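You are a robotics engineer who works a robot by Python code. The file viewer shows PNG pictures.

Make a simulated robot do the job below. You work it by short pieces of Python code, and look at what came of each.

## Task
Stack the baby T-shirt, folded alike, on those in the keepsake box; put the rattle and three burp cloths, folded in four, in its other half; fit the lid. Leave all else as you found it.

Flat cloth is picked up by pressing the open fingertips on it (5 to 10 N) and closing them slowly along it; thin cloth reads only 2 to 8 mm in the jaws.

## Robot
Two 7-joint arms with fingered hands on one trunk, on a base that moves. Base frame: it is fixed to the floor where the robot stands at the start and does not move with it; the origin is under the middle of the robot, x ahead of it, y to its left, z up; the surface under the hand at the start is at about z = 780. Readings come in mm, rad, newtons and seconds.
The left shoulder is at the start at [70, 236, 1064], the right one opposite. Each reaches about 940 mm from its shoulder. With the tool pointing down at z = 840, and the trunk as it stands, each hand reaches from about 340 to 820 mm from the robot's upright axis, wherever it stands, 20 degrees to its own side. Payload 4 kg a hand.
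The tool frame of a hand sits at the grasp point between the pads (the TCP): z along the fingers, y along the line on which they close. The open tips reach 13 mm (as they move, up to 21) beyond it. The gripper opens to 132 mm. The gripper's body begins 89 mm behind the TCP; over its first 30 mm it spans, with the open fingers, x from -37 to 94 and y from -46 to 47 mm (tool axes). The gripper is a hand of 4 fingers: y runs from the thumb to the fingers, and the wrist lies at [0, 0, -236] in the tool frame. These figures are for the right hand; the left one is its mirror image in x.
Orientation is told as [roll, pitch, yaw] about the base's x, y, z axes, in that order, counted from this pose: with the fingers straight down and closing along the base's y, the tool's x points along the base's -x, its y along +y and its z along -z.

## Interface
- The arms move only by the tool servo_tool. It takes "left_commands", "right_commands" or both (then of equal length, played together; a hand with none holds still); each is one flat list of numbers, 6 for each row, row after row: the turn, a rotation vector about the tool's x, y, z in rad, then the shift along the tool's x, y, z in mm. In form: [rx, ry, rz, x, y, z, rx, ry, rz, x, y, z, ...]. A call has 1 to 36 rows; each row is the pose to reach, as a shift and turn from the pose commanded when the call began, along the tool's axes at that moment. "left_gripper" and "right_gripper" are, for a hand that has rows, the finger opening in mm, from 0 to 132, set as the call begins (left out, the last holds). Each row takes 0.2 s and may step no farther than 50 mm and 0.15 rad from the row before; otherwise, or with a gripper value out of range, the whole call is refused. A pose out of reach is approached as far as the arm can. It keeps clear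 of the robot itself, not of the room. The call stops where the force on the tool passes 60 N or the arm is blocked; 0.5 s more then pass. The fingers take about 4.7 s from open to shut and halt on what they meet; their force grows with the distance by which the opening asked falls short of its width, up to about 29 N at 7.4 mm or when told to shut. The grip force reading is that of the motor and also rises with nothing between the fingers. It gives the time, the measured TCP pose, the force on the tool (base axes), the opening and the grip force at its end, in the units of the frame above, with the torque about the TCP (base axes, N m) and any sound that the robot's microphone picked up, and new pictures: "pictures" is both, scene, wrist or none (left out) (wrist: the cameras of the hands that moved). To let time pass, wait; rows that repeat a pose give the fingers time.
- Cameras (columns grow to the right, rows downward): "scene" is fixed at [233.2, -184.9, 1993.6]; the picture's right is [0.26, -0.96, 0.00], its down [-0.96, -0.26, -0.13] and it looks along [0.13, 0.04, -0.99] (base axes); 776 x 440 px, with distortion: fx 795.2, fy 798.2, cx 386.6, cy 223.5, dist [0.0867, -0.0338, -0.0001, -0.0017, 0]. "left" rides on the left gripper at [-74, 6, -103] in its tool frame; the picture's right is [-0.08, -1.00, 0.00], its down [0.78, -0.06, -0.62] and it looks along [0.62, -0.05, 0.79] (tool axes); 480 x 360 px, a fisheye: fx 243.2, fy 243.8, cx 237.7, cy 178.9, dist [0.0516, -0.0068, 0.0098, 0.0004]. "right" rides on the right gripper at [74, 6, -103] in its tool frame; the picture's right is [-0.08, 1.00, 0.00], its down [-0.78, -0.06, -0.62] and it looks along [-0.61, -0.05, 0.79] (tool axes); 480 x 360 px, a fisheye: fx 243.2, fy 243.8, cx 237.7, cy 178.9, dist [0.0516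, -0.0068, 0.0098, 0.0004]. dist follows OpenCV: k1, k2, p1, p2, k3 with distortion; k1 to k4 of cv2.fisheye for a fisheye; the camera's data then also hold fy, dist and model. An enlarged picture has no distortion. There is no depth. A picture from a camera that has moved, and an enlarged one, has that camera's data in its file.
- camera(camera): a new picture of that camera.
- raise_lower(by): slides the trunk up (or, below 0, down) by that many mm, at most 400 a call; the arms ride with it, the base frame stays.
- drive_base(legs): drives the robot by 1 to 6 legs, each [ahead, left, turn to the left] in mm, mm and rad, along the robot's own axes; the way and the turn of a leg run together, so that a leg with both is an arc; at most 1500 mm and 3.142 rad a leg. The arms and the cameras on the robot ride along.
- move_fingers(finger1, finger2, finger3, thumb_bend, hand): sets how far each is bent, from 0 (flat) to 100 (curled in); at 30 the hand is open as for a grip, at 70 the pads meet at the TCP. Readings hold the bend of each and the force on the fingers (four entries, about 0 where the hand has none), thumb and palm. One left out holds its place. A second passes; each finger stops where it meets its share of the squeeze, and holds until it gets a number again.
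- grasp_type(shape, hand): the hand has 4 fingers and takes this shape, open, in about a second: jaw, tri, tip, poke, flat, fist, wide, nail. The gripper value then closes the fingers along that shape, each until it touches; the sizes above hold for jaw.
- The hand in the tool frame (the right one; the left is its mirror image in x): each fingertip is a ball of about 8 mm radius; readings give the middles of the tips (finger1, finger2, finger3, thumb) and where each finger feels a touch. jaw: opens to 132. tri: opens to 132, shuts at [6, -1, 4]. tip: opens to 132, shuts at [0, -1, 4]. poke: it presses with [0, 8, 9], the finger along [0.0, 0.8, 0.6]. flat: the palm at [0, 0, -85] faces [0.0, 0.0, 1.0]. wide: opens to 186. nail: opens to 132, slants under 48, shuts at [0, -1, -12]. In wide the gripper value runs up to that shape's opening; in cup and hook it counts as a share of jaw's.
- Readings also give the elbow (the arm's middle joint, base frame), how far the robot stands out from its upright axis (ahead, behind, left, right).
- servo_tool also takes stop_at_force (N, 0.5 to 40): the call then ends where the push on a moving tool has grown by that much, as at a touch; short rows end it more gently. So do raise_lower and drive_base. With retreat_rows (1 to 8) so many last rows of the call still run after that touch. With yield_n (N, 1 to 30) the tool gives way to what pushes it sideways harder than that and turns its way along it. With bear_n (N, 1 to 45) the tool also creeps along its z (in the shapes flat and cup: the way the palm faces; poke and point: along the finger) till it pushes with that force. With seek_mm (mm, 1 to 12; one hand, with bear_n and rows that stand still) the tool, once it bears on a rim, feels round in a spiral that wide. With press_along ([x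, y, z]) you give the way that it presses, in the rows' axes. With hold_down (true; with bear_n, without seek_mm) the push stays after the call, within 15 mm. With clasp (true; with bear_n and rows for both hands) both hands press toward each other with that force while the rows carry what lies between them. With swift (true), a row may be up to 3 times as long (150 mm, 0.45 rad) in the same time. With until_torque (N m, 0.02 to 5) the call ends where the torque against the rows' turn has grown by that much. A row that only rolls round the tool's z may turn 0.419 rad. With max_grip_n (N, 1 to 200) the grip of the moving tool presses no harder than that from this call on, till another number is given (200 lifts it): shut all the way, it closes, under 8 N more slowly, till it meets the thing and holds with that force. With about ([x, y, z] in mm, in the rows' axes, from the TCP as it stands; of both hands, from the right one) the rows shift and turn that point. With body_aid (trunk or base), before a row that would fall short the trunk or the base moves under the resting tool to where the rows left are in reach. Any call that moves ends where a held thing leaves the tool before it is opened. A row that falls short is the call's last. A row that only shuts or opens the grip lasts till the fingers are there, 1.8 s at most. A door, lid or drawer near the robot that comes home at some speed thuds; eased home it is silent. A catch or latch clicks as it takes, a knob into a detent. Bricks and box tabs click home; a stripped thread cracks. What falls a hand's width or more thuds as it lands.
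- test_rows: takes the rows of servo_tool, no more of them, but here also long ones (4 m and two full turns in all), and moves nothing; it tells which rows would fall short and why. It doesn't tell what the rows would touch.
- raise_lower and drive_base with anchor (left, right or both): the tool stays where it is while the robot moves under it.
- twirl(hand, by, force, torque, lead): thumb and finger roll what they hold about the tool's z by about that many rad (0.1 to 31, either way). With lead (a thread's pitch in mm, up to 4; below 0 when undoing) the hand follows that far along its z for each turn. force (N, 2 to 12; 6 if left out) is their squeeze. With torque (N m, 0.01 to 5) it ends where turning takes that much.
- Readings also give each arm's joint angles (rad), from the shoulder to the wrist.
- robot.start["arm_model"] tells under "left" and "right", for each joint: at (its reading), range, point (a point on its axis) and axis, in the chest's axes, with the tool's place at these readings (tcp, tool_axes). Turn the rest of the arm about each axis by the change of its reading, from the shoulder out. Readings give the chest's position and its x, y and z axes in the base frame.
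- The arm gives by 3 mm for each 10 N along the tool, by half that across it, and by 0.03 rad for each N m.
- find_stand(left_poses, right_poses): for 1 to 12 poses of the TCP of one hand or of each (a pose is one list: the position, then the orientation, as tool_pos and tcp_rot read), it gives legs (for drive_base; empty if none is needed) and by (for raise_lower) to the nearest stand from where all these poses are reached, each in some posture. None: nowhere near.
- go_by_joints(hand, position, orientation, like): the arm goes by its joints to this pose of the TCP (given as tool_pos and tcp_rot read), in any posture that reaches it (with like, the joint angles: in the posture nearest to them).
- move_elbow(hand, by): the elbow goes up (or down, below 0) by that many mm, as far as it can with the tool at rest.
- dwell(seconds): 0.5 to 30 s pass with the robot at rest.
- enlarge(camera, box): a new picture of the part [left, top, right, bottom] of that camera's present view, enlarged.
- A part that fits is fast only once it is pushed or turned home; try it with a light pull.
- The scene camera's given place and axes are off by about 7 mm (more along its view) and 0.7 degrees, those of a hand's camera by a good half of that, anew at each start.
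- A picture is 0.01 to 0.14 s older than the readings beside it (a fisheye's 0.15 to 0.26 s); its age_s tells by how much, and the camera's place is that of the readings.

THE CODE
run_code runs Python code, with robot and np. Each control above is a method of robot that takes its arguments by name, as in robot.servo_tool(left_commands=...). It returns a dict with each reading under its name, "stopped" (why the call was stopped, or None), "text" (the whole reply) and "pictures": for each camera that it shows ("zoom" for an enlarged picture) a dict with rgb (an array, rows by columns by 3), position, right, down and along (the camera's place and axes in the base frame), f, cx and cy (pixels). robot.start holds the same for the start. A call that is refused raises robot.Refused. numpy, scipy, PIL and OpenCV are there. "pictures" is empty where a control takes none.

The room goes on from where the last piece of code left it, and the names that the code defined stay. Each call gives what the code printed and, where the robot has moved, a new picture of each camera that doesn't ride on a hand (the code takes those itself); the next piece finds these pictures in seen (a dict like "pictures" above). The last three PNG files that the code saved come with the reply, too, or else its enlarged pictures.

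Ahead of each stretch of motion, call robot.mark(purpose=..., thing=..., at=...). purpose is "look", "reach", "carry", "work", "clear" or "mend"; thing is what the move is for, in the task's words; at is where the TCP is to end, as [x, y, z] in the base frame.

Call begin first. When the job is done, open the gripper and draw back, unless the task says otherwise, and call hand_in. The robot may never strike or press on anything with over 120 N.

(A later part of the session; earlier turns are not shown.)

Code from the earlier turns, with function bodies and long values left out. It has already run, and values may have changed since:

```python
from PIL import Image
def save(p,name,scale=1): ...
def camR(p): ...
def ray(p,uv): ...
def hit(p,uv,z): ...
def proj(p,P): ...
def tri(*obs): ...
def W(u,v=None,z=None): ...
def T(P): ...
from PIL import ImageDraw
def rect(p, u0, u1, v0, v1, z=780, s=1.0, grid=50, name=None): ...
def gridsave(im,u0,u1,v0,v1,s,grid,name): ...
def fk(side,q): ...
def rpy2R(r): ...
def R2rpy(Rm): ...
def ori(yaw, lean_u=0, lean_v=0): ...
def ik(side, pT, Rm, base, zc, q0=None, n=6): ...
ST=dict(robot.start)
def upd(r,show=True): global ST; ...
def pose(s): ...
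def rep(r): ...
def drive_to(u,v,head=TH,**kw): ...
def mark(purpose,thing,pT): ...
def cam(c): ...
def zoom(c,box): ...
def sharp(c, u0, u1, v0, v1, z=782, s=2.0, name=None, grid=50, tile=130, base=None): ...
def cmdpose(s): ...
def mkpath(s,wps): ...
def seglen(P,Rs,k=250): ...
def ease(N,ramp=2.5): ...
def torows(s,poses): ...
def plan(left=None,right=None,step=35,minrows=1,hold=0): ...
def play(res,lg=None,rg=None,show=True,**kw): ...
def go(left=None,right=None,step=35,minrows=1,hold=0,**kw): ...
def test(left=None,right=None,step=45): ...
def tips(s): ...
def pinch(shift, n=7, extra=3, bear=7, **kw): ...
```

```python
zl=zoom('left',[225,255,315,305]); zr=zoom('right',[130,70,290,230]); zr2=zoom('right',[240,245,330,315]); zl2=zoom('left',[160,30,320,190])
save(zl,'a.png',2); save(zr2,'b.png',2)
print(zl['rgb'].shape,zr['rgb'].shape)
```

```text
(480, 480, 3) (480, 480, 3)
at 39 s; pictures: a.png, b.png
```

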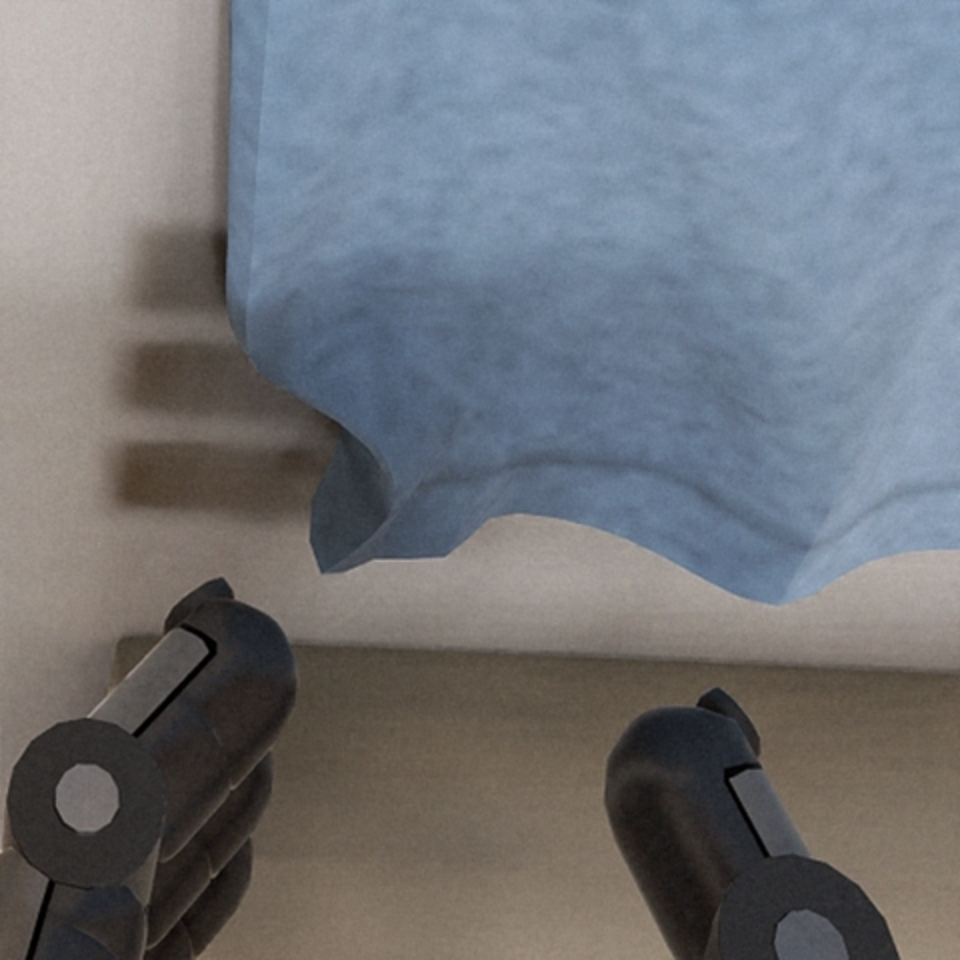

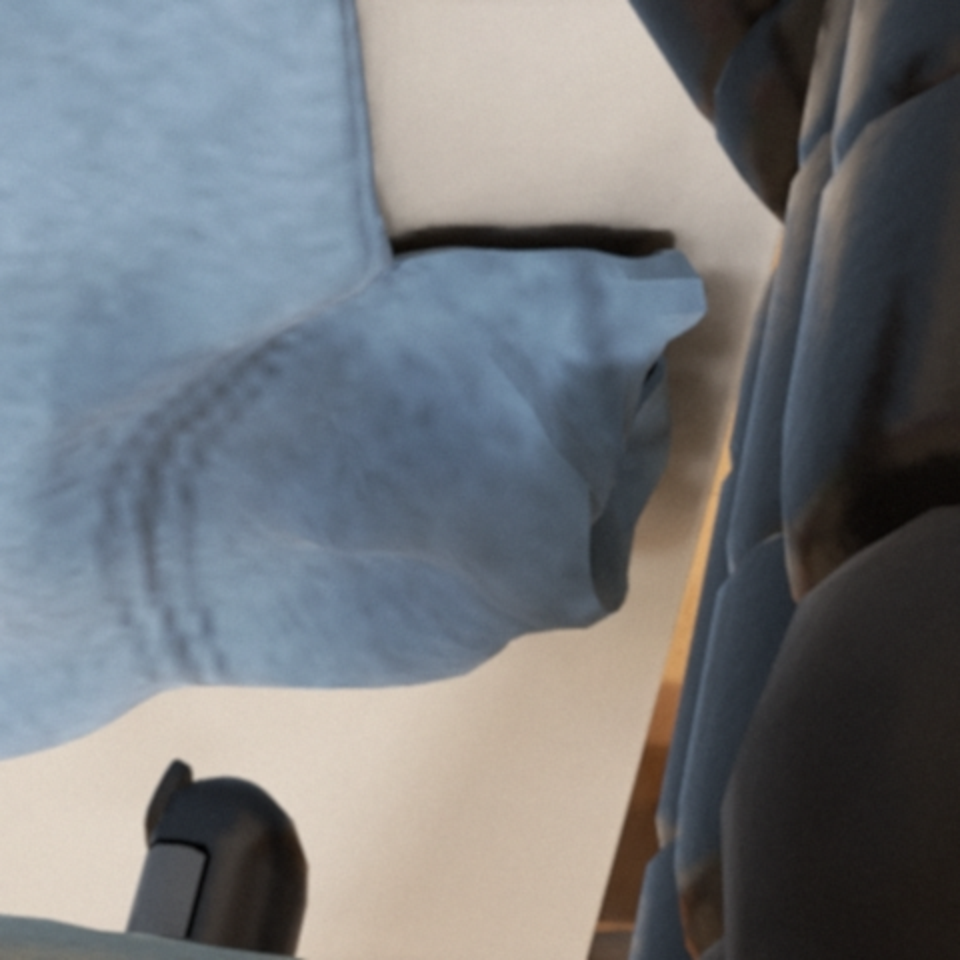

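```python
def tr2(a,pa,b,pb,k=2):
    X,res=tri((a,(pa[0]/k,pa[1]/k)),(b,(pb[0]/k,pb[1]/k))); return T(X).round(1),res.round(1)
print('corner',tr2(zl,(322,572),zr,(700,345)))
print('hem ridge',tr2(zl,(780,604),zr,(140,267)))
print('armpit',tr2(zl2,(510,815),zr2,(390,258)))
print('cuff low',tr2(zl2,(275,745),zr2,(705,300)))
print('cuff top',tr2(zl2,(367,783),zr2,(592,490)))
print('sleeve top edge',tr2(zl2,(400,295),zr2,(470,675)),tr2(zl2,(270,440),zr2,(590,628)))
```

```text
corner (array([340.8, 298.4, 802.4]), array([2.1, 2.1]))
hem ridge (array([402. , 286.4, 798.3]), array([0.5, 0.5]))
armpit (array([309.9, 482.5, 784.9]), array([3.1, 3.1]))
cuff low (array([272.9, 493.3, 786.5]), array([1.9, 1.9]))
cuff top (array([288.8, 500.4, 805.5]), array([3.2, 3.2]))
sleeve top edge (array([294.5, 559.2, 800.3]), array([7.5, 7.5])) (array([280.4, 543.8, 802.5]), array([7.2, 7.2]))
at 39 s; pictures: none, as the robot has not moved
```

```python
mark('mend','baby T-shirt',(290,536,797))
upd(robot.grasp_type(shape='tip',hand='left'),False); upd(robot.grasp_type(shape='tip',hand='right'),False)
print(ST['left_fingertips'],ST['left_bend'],ST['left_gripper_width'])
r=go(left=[(291,536,828)],right=[(345,303,828)],minrows=16,lg=30,rg=24)
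print(ST['left_fingertips'],ST['left_bend'],ST['right_fingertips'])
save(cam('left'),'a.png',2); save(cam('right'),'b.png',2)
```

```text
[[-23.0, 101.7, -12.7], [-0.5, 73.9, 4.6], [24.0, 102.8, -12.5], [0.6, -75.2, 3.6]] [2.0, 30.0, 0.0, 30.0] 131.8
t 46.0 stopped None
  l [291.2 536.7 828.1] yaw 90.0 z [-0.01 -0.   -1.  ] F [ 0.3 -0.2 -0.1] w 30.1 g 0.1 ff [0.0, 0.0, 0.0, 0.0, 0.1, 0.0] q [1.92, 0.38, -2.01, 2.48, -1.13, -0.03, 0.44]
  r [345.3 302.3 827.8] yaw 89.8 z [-0.01 -0.   -1.  ] F [-0.1  0.1  0.3] w 26.0 g 0.1 ff [0.1, 0.0, 0.1, 0.0, 0.0, 0.1] q [1.99, 0.52, -2.13, 2.37, -1.08, 0.02, 0.18]
  | left joints allow a turn about the tool's z of: [3.316, -2.443] | right joints allow a turn about the tool's z of: [2.793, -3.142]
[[-23.1, 103.1, -12.0], [-0.6, 22.9, 4.9], [22.8, 103.7, -13.0], [0.0, -24.7, 2.8]] [1.0, 61.0, 1.0, 60.0] [[23.4, 102.1, -11.7], [-0.4, 18.7, 4.3], [-22.9, 103.2, -11.5], [-0.1, -22.0, 3.6]]
at 46 s; pictures: scene, a.png, b.png
```

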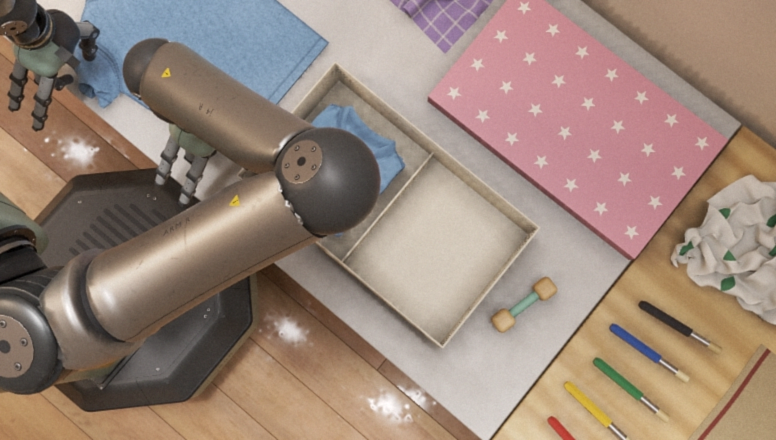

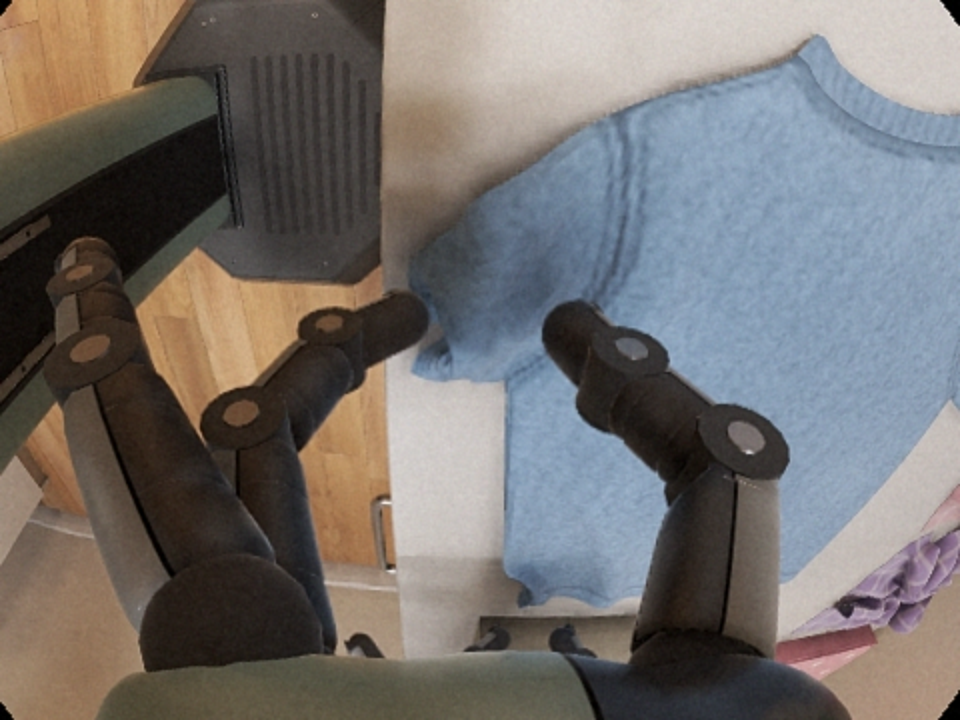

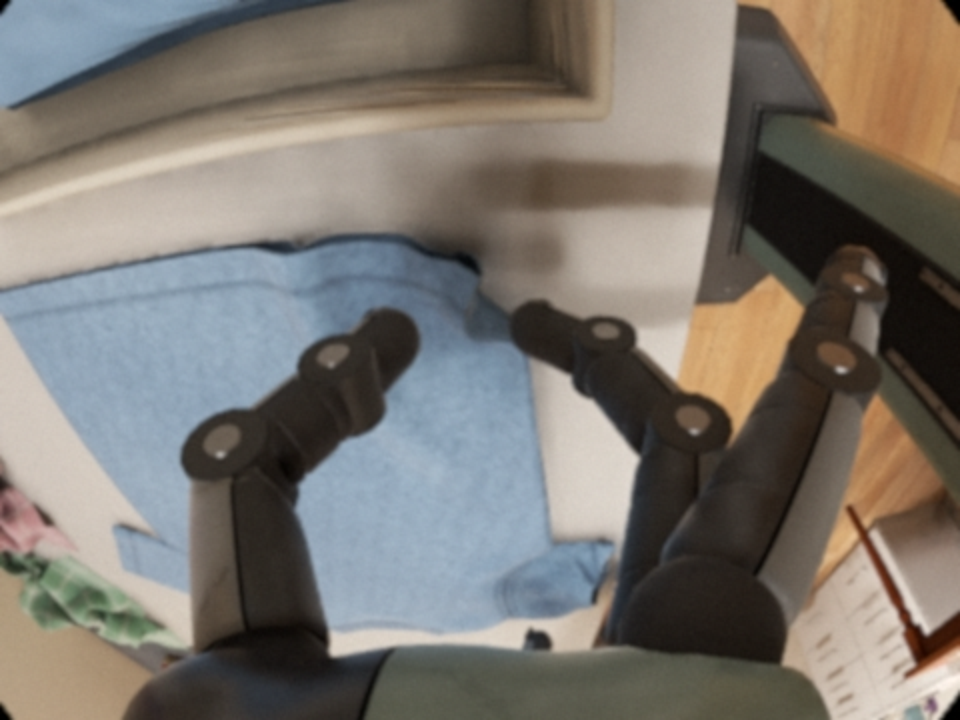

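```python
def draw(p,pts,name,k=2,rad=8):
    I=Image.fromarray(p['rgb']).resize((p['rgb'].shape[1]*k,p['rgb'].shape[0]*k),Image.BICUBIC); d=ImageDraw.Draw(I)
    for P in pts:
        P=W(P); q=(proj(p,P)[0]+.5)*k; dist=np.linalg.norm(P-p['position']); r=rad*p['f']/dist*k
        d.ellipse([q[0]-r,q[1]-r,q[0]+r,q[1]+r],outline=(255,0,0)); d.ellipse([q[0]-2,q[1]-2,q[0]+2,q[1]+2],fill=(255,255,0))
    I.save(name)
zl=zoom('left',[160,70,320,230]); zr=zoom('right',[160,80,320,240])
tl=tips('left'); tr_=tips('right')
draw(zl,[tl[1],tl[3],tl[1]+[-2,0,-32],tl[3]+[-2,0,-32]],'a.png'); draw(zr,[tr_[1],tr_[3],tr_[1]+[0,2,-31],tr_[3]+[0,2,-31]],'b.png')
print(tl,tr_)
```

```text
[[188.15 559.86 840.75]
 [268.23 537.31 823.36]
 [187.56 513.96 841.89]
 [315.84 536.72 825.13]] [[243.22 279.2  840.26]
 [326.58 302.73 823.63]
 [242.25 325.51 839.98]
 [367.28 302.31 824.05]]
at 46 s; pictures: a.png, b.png
```

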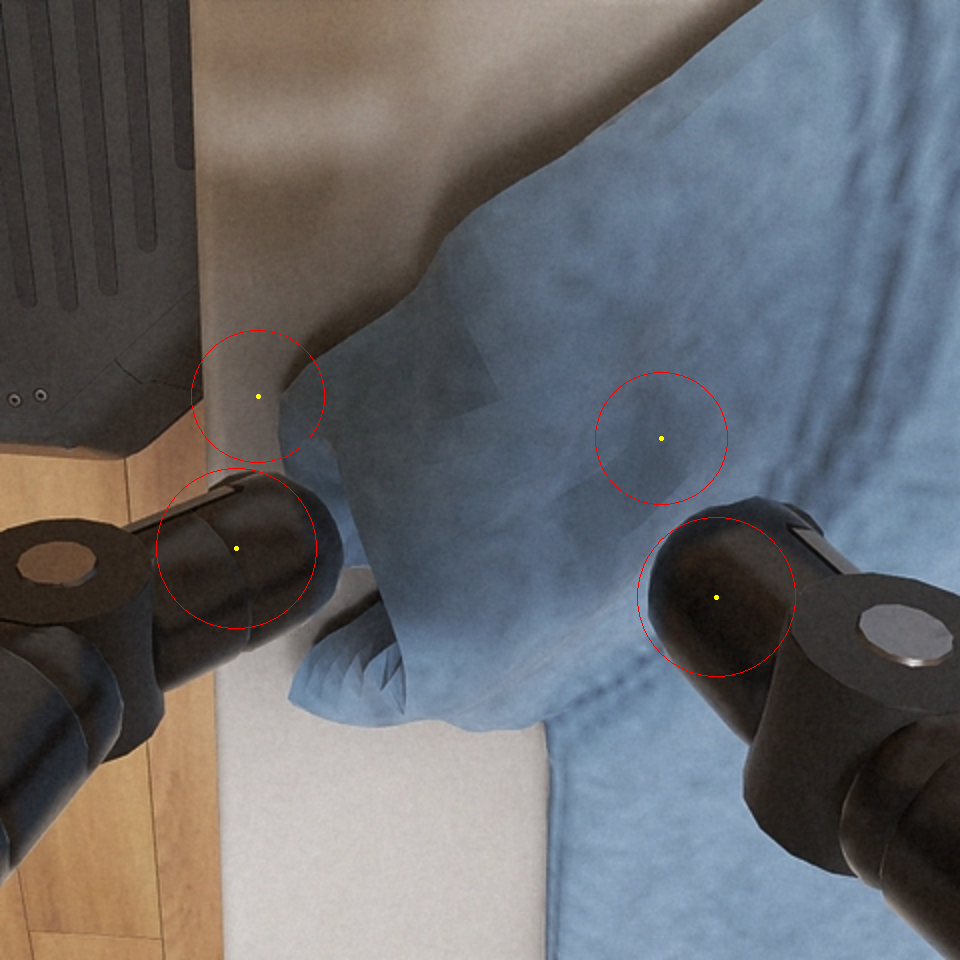

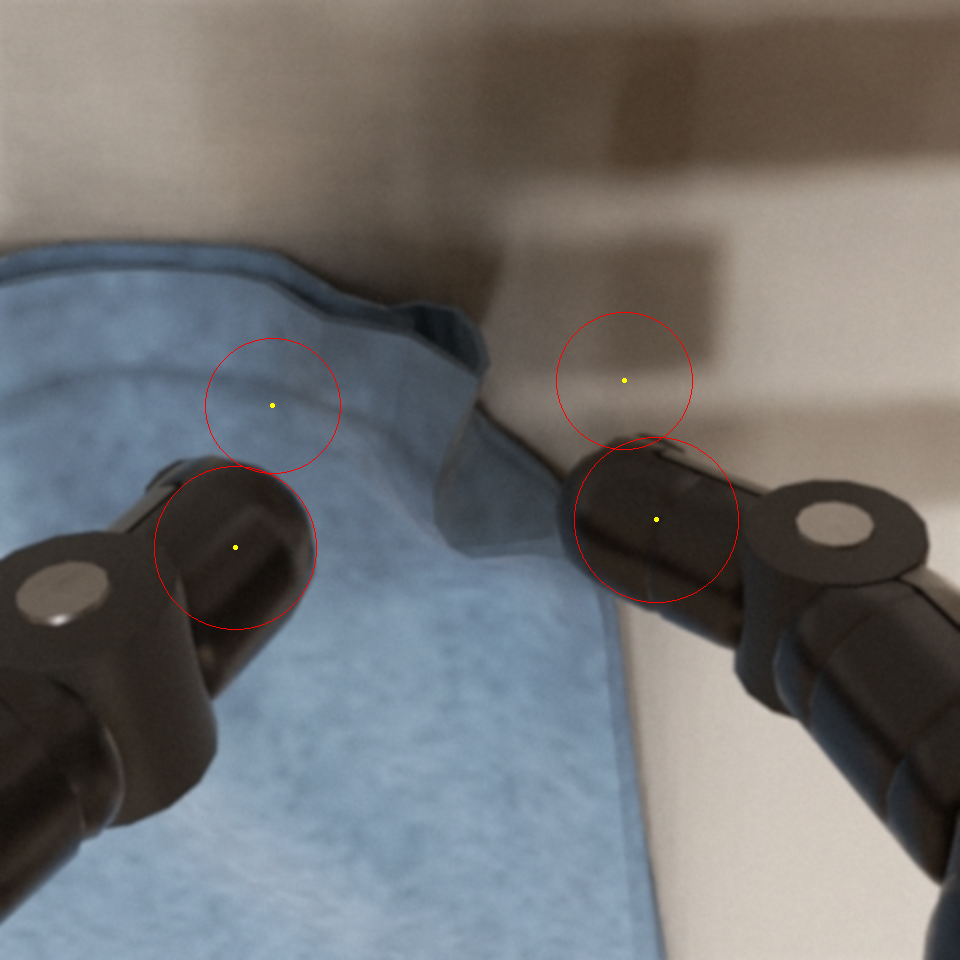

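```python
r=go(left=[(286,534,796)],right=[(344,306,797)],step=12)
r=go(left=[(286,534,796)],right=[(344,306,797)],minrows=7,lg=0,rg=0,max_grip_n=14)
print(tips('left'),tips('right'))
save(zoom('left',[160,70,320,230]),'a.png',2); save(zoom('right',[160,80,320,240]),'b.png',2)
```

```text
t 47.3 stopped None
  l [286.1 534.  796.1] yaw 90.0 z [-0.01 -0.   -1.  ] F [-0.2  0.4 -0.4] w 30.1 g 0.1 ff [0.0, 0.0, 0.0, 0.1, 0.0, 0.0] q [1.83, 0.35, -2.06, 2.44, -1.12, -0.13, 0.43]
  r [343.9 307.  796.7] yaw 89.8 z [-0.01 -0.   -1.  ] F [-0.1  0.1  0.3] w 26.0 g 0.0 ff [0.0, 0.0, 0.0, 0.0, 0.0, 0.1] q [1.92, 0.48, -2.18, 2.33, -1.04, -0.05, 0.18]
  | left joints allow a turn about the tool's z of: [3.316, -2.618] | right joints allow a turn about the tool's z of: [2.793, -3.142]
t 51.1 stopped None
  l [286.2 534.  796.6] yaw 90.1 z [-0.01 -0.   -1.  ] F [-0.2  0.4  1.1] w 0.0 g 14.0 ff [0.0, 0.1, 0.0, 0.0, 0.2, 0.0] q [1.83, 0.35, -2.06, 2.44, -1.12, -0.13, 0.43]
  r [343.8 306.4 797.9] yaw 89.8 z [-0.01 -0.   -1.  ] F [-0.2  0.1  1. ] w 0.0 g 14.3 ff [0.0, 0.1, 0.0, 0.1, 0.1, 0.0] q [1.92, 0.48, -2.18, 2.33, -1.04, -0.05, 0.17]
  | left joints allow a turn about the tool's z of: [3.316, -2.618] | right joints allow a turn about the tool's z of: [2.793, -3.142]
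[[207.99 556.98 793.68]
 [279.51 534.32 789.15]
 [209.38 511.19 793.61]
 [296.73 533.86 791.53]] [[263.91 283.75 796.2 ]
 [338.04 306.93 790.64]
 [263.34 329.55 795.82]
 [355.95 306.18 792.42]]
at 51 s; pictures: scene, a.png, b.png
```

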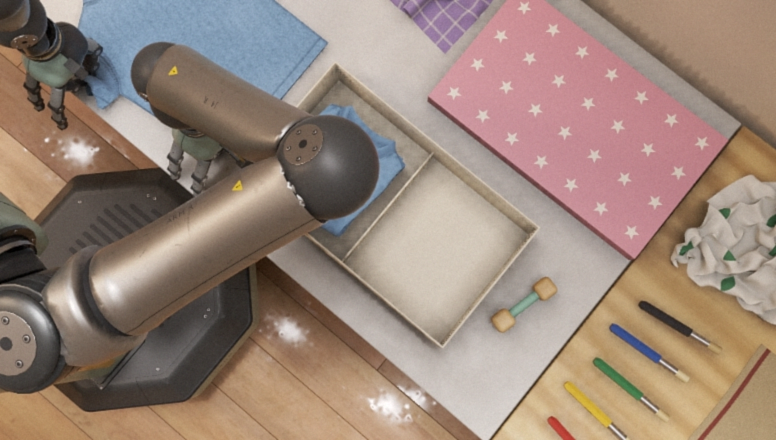

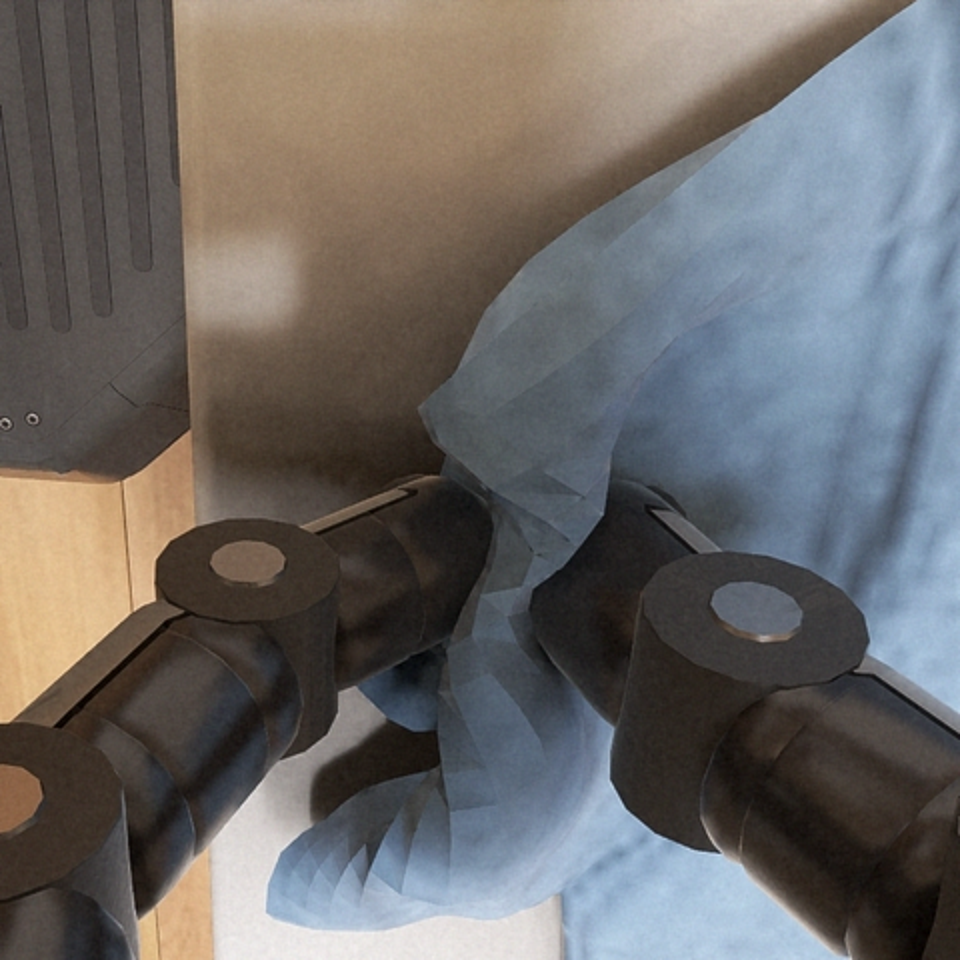

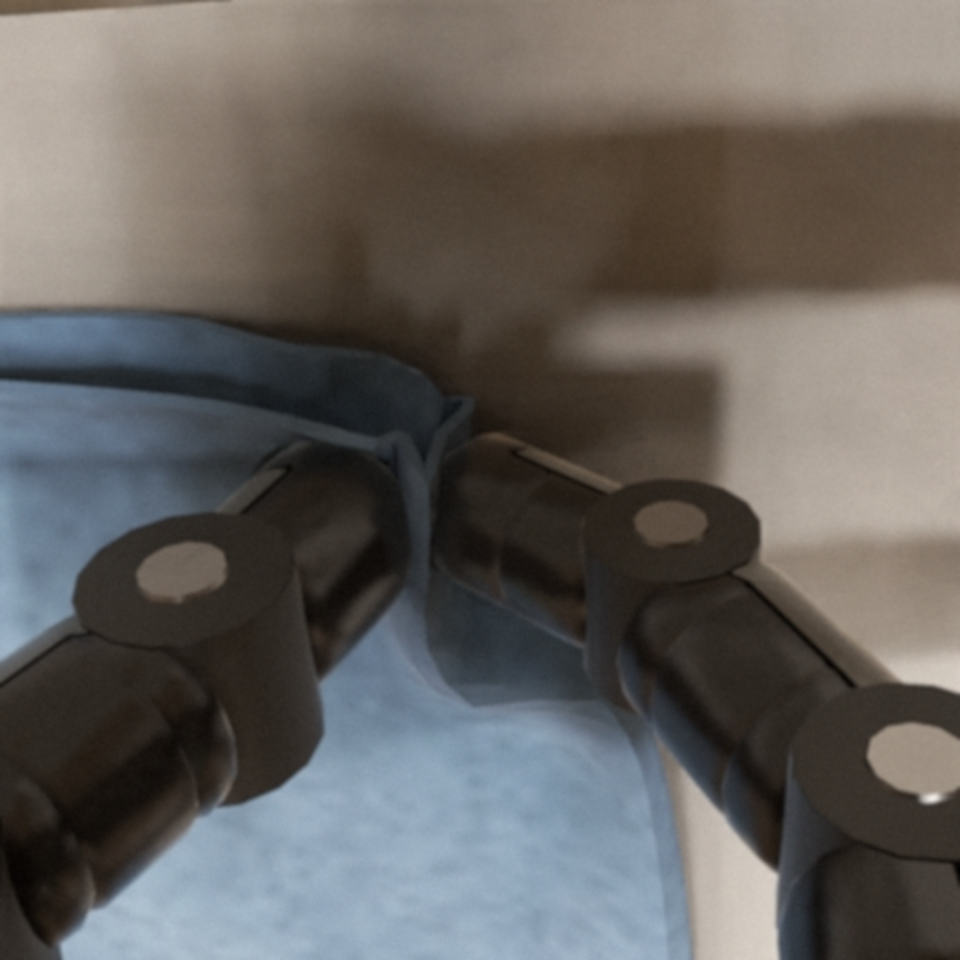

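```python
mark('work','baby T-shirt',(436,534,810))
r=go(left=[(305,534,822),((360,534,848),ori(90,4)),((410,534,832),ori(90,8)),((434,534,812),ori(90,10))],
     right=[(350,306,809),((372,306,821),ori(90,4)),((395,306,815),ori(90,8)),((406,306,806),ori(90,10))],step=14)
A=sharp('left',300,640,220,680,z=785,s=2.5,name='a.png'); B=sharp('right',300,640,220,680,z=785,s=2.5,name='b.png'); C=sharp('scene',300,640,220,680,z=785,s=2.5,name='c.png')
```

```text
t 54.8 stopped None
  l [433.9 533.5 811.9] yaw 89.7 z [-0.17 -0.   -0.99] F [-0.3  0.2 -0.5] w 0.0 g 14.3 ff [0.0, 0.0, 0.1, 0.1, 0.1, 0.0] q [1.87, 0.36, -2.1, 1.87, -1.11, 0.32, -0.12]
  r [406.8 304.9 805.6] yaw 90.2 z [-0.17 -0.   -0.99] F [-0.1 -0.   0.4] w 0.0 g 14.1 ff [0.1, 0.0, 0.1, 0.1, 0.1, 0.1] q [1.91, 0.47, -2.17, 2.01, -1.07, 0.26, -0.1]
  | left joints allow a turn about the tool's z of: [2.967, -3.142] | right joints allow a turn about the tool's z of: [3.142, -2.967]
at 56 s; pictures: scene, a.png, b.png, c.png
```

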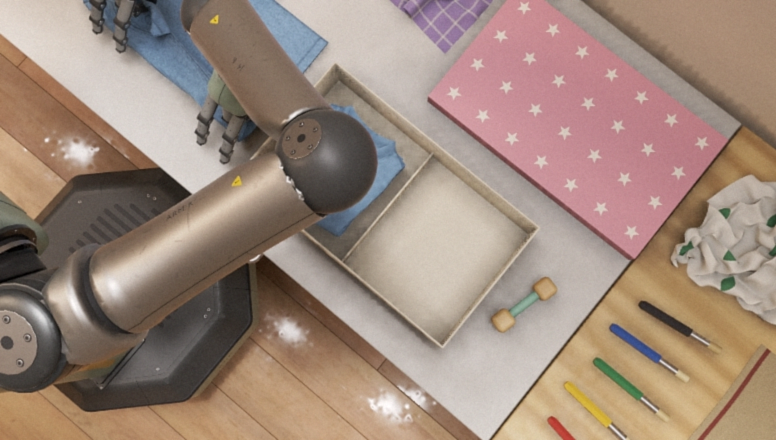

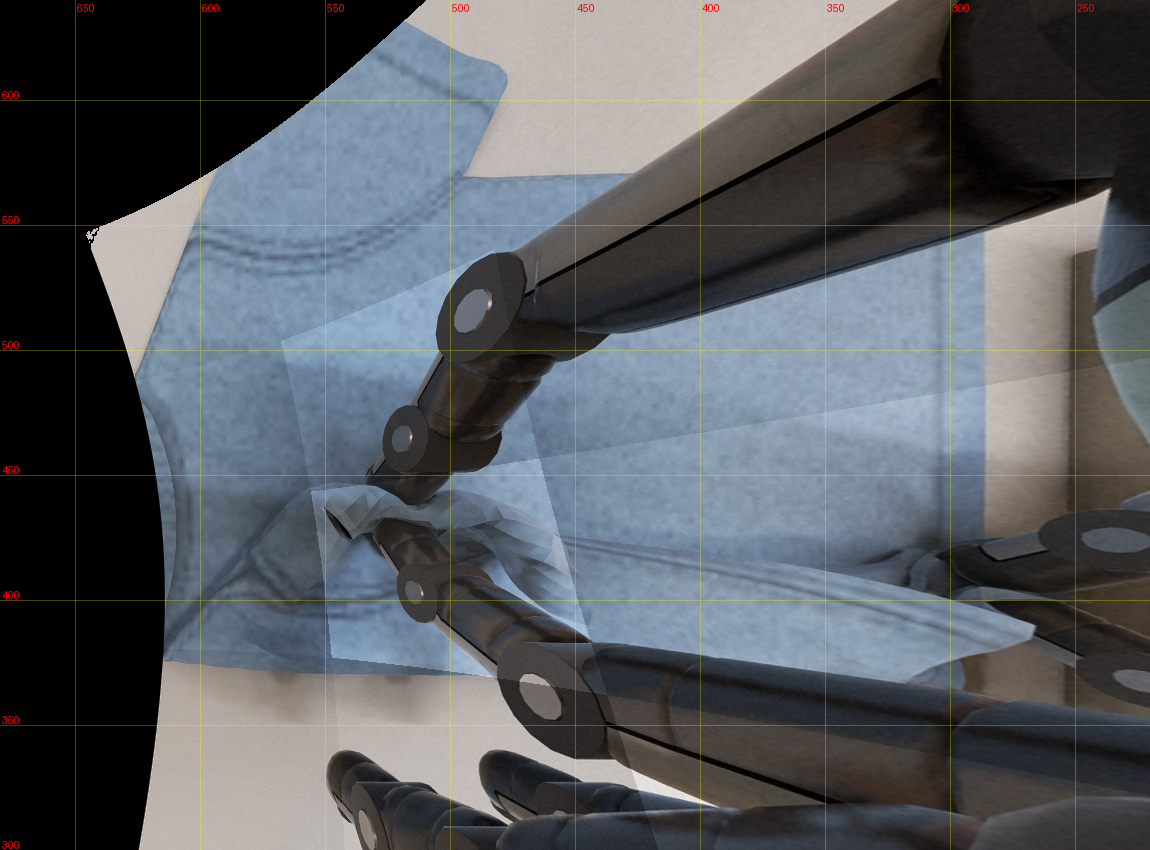

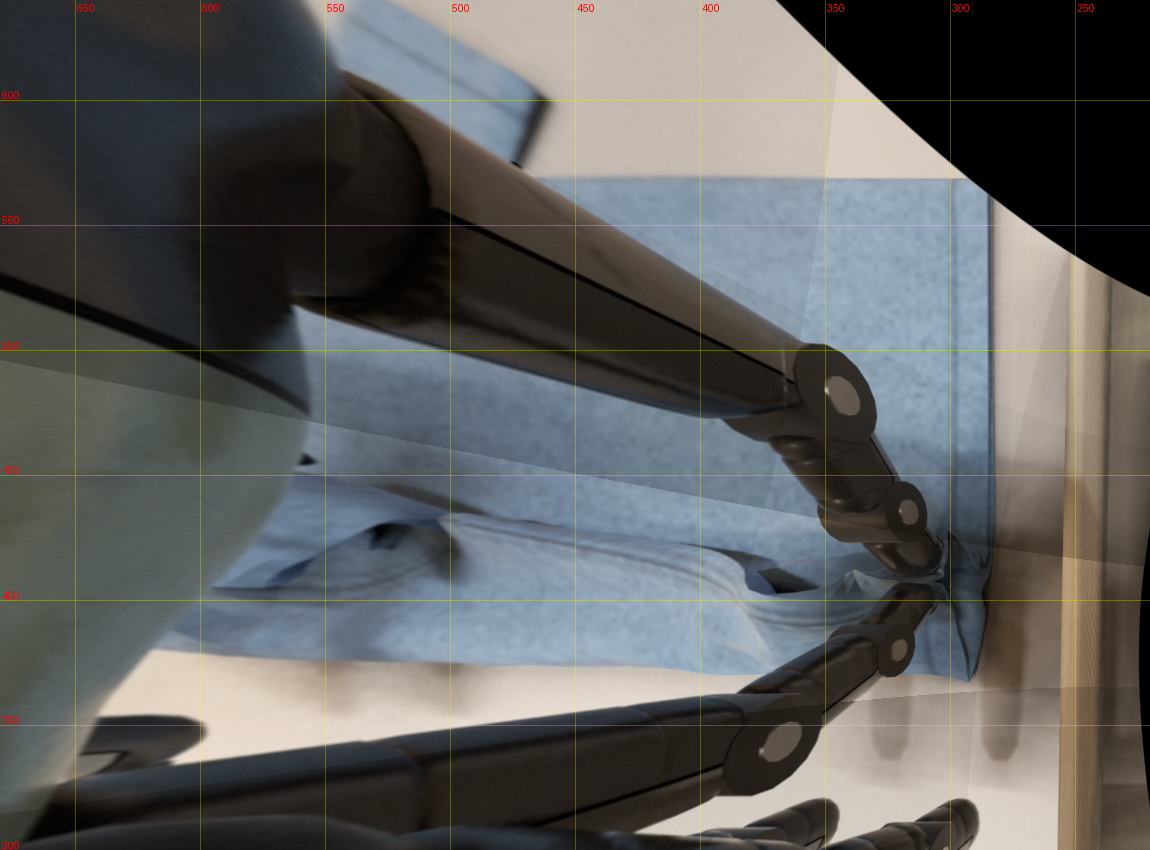

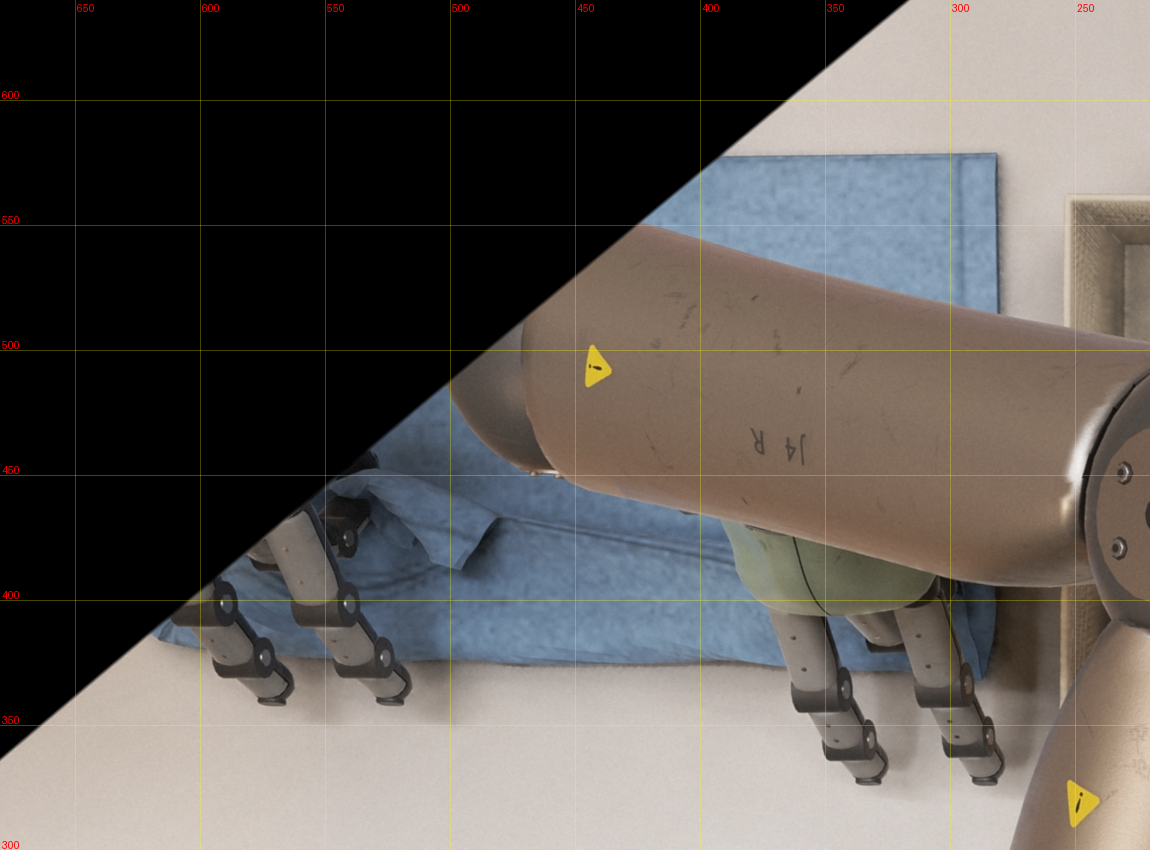

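```python
r=go(left=[(429,538,806)],right=[(409,305,803)],step=8,show=False)
mark('clear','baby T-shirt',(440,538,850))
r=go(left=[(433,538,807)],right=[(414,305,804)],minrows=6,lg=20,rg=20)
mark('reach','baby T-shirt',(600,560,900))
r=go(left=[(445,538,835),((540,570,905),ori(90))],right=[(426,305,830),((520,310,900),ori(90))],step=30)
A=sharp('left',300,700,220,700,z=785,s=2.3,name='a.png'); B=sharp('right',300,700,220,700,z=785,s=2.3,name='b.png'); C=sharp('scene',300,700,220,700,z=785,s=2.3,name='c.png')
```

```text
t 59.0 stopped None
  l [432.7 538.4 806.3] yaw 89.7 z [-0.17 -0.   -0.99] F [ 0.   0.  -0.3] w 22.0 g 0.1 ff [0.1, 0.0, 0.0, 0.0, 0.0, 0.0] q [1.86, 0.38, -2.11, 1.87, -1.11, 0.3, -0.13]
  r [414.  305.4 803.2] yaw 90.0 z [-0.17 -0.   -0.99] F [-0.3 -0.1  0.2] w 20.9 g 0.1 ff [0.1, 0.1, 0.0, 0.0, 0.1, 0.0] q [1.91, 0.46, -2.17, 1.98, -1.07, 0.27, -0.12]
  | left joints allow a turn about the tool's z of: [2.967, -3.142] | right joints allow a turn about the tool's z of: [3.142, -2.967]
t 60.8 stopped None
  l [539.8 570.1 905.8] yaw 90.0 z [ 0.  0. -1.] F [-0.4  0.2 -0.1] w 22.0 g 0.0 ff [0.0, 0.0, 0.1, 0.1, 0.0, 0.1] q [2.06, 0.4, -2.12, 1.69, -1.17, 0.39, -0.32]
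  r [519.7 309.8 900.1] yaw 90.2 z [-0. -0. -1.] F [-0.   0.1  0.1] w 20.9 g 0.1 ff [0.0, 0.1, 0.0, 0.1, 0.0, 0.1] q [2.08, 0.41, -2.14, 1.78, -1.13, 0.39, -0.25]
  | left joints allow a turn about the tool's z of: [2.793, -3.316] | right joints allow a turn about the tool's z of: [3.316, -2.793]
at 61 s; pictures: scene, a.png, b.png, c.png
```

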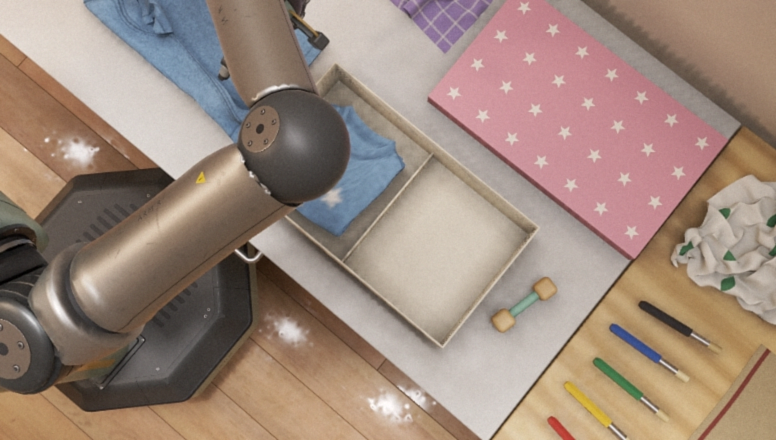

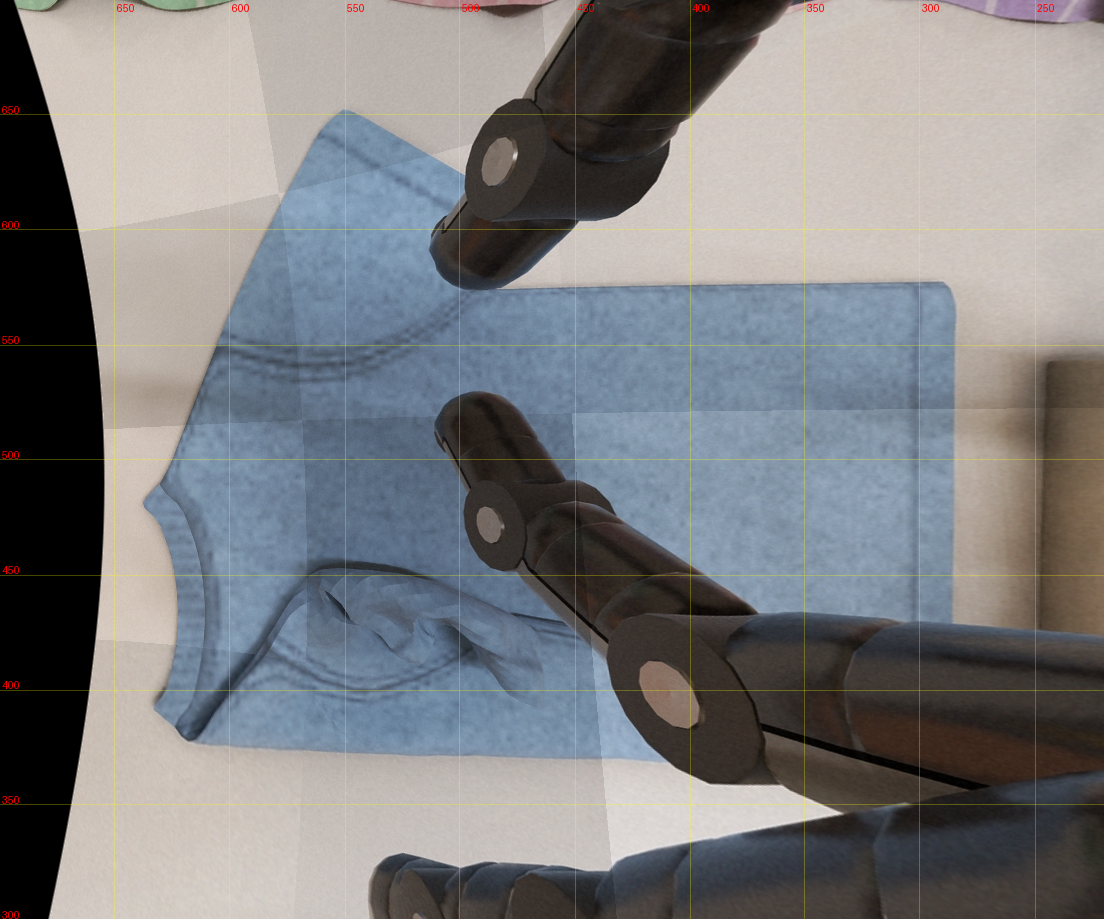

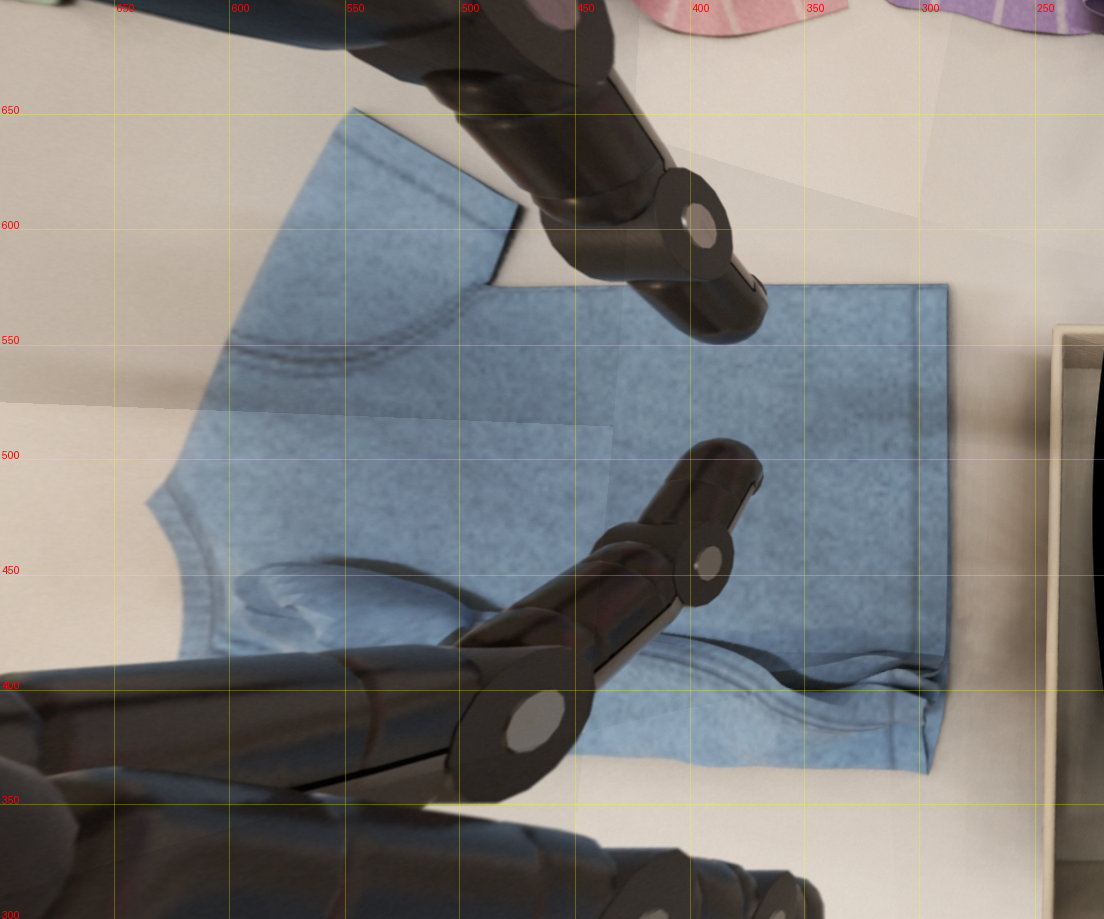

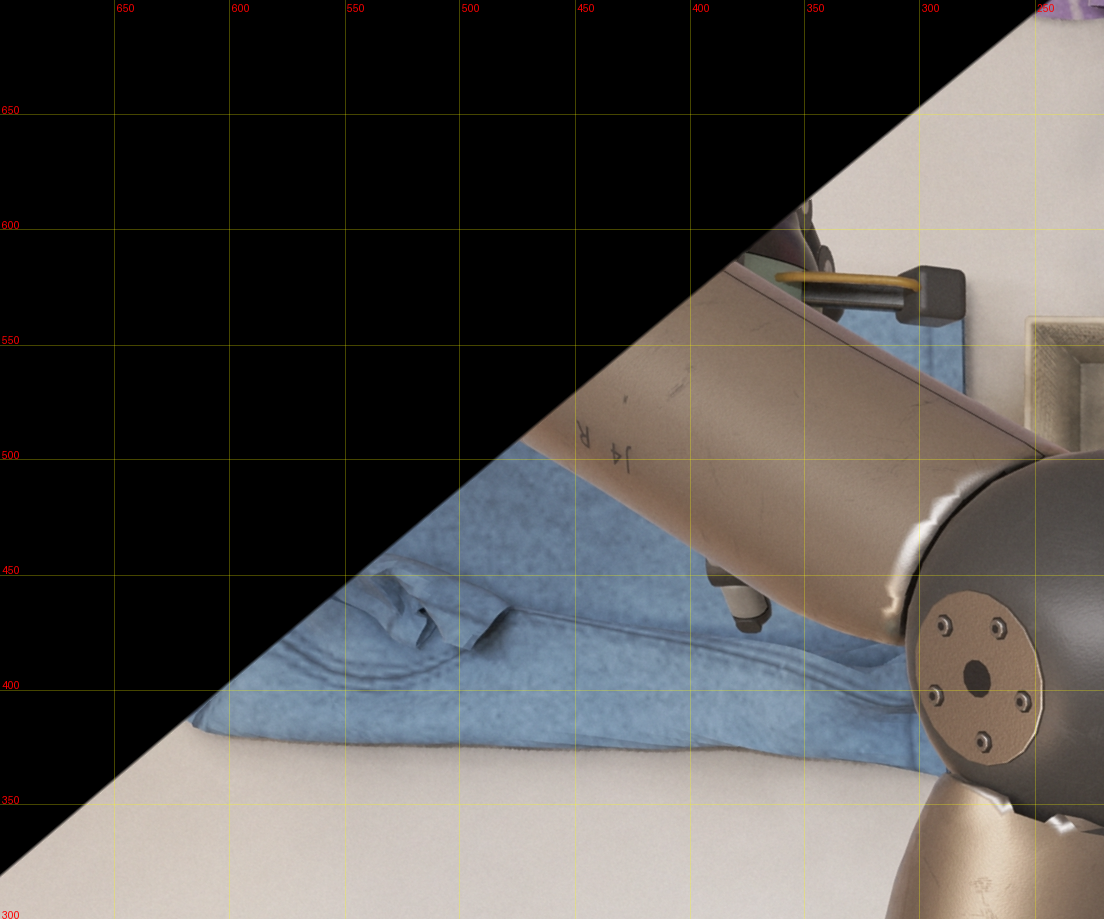

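```python
pl=A['p']; pr=B['p']
def boxaround(p,PT,half):
    q=proj(p,W(PT))[0]; Hh,Ww=p['rgb'].shape[:2]
    hx=half*(1.76 if Ww>500 else 1)
    x0=np.clip(q[0]-hx,0,Ww-2*hx); y0=np.clip(q[1]-half,0,Hh-2*half)
    return [x0,y0,x0+2*hx,y0+2*half]
zl=zoom('left',boxaround(pl,(430,525,795),55)); zr=zoom('right',boxaround(pr,(430,525,795),42)); zs=zoom('scene',[110,0,215,60])
save(zl,'a.png',2); save(zr,'b.png',2); save(zs,'c.png',1.5)
```

```text
at 61 s; pictures: a.png, b.png, c.png
```

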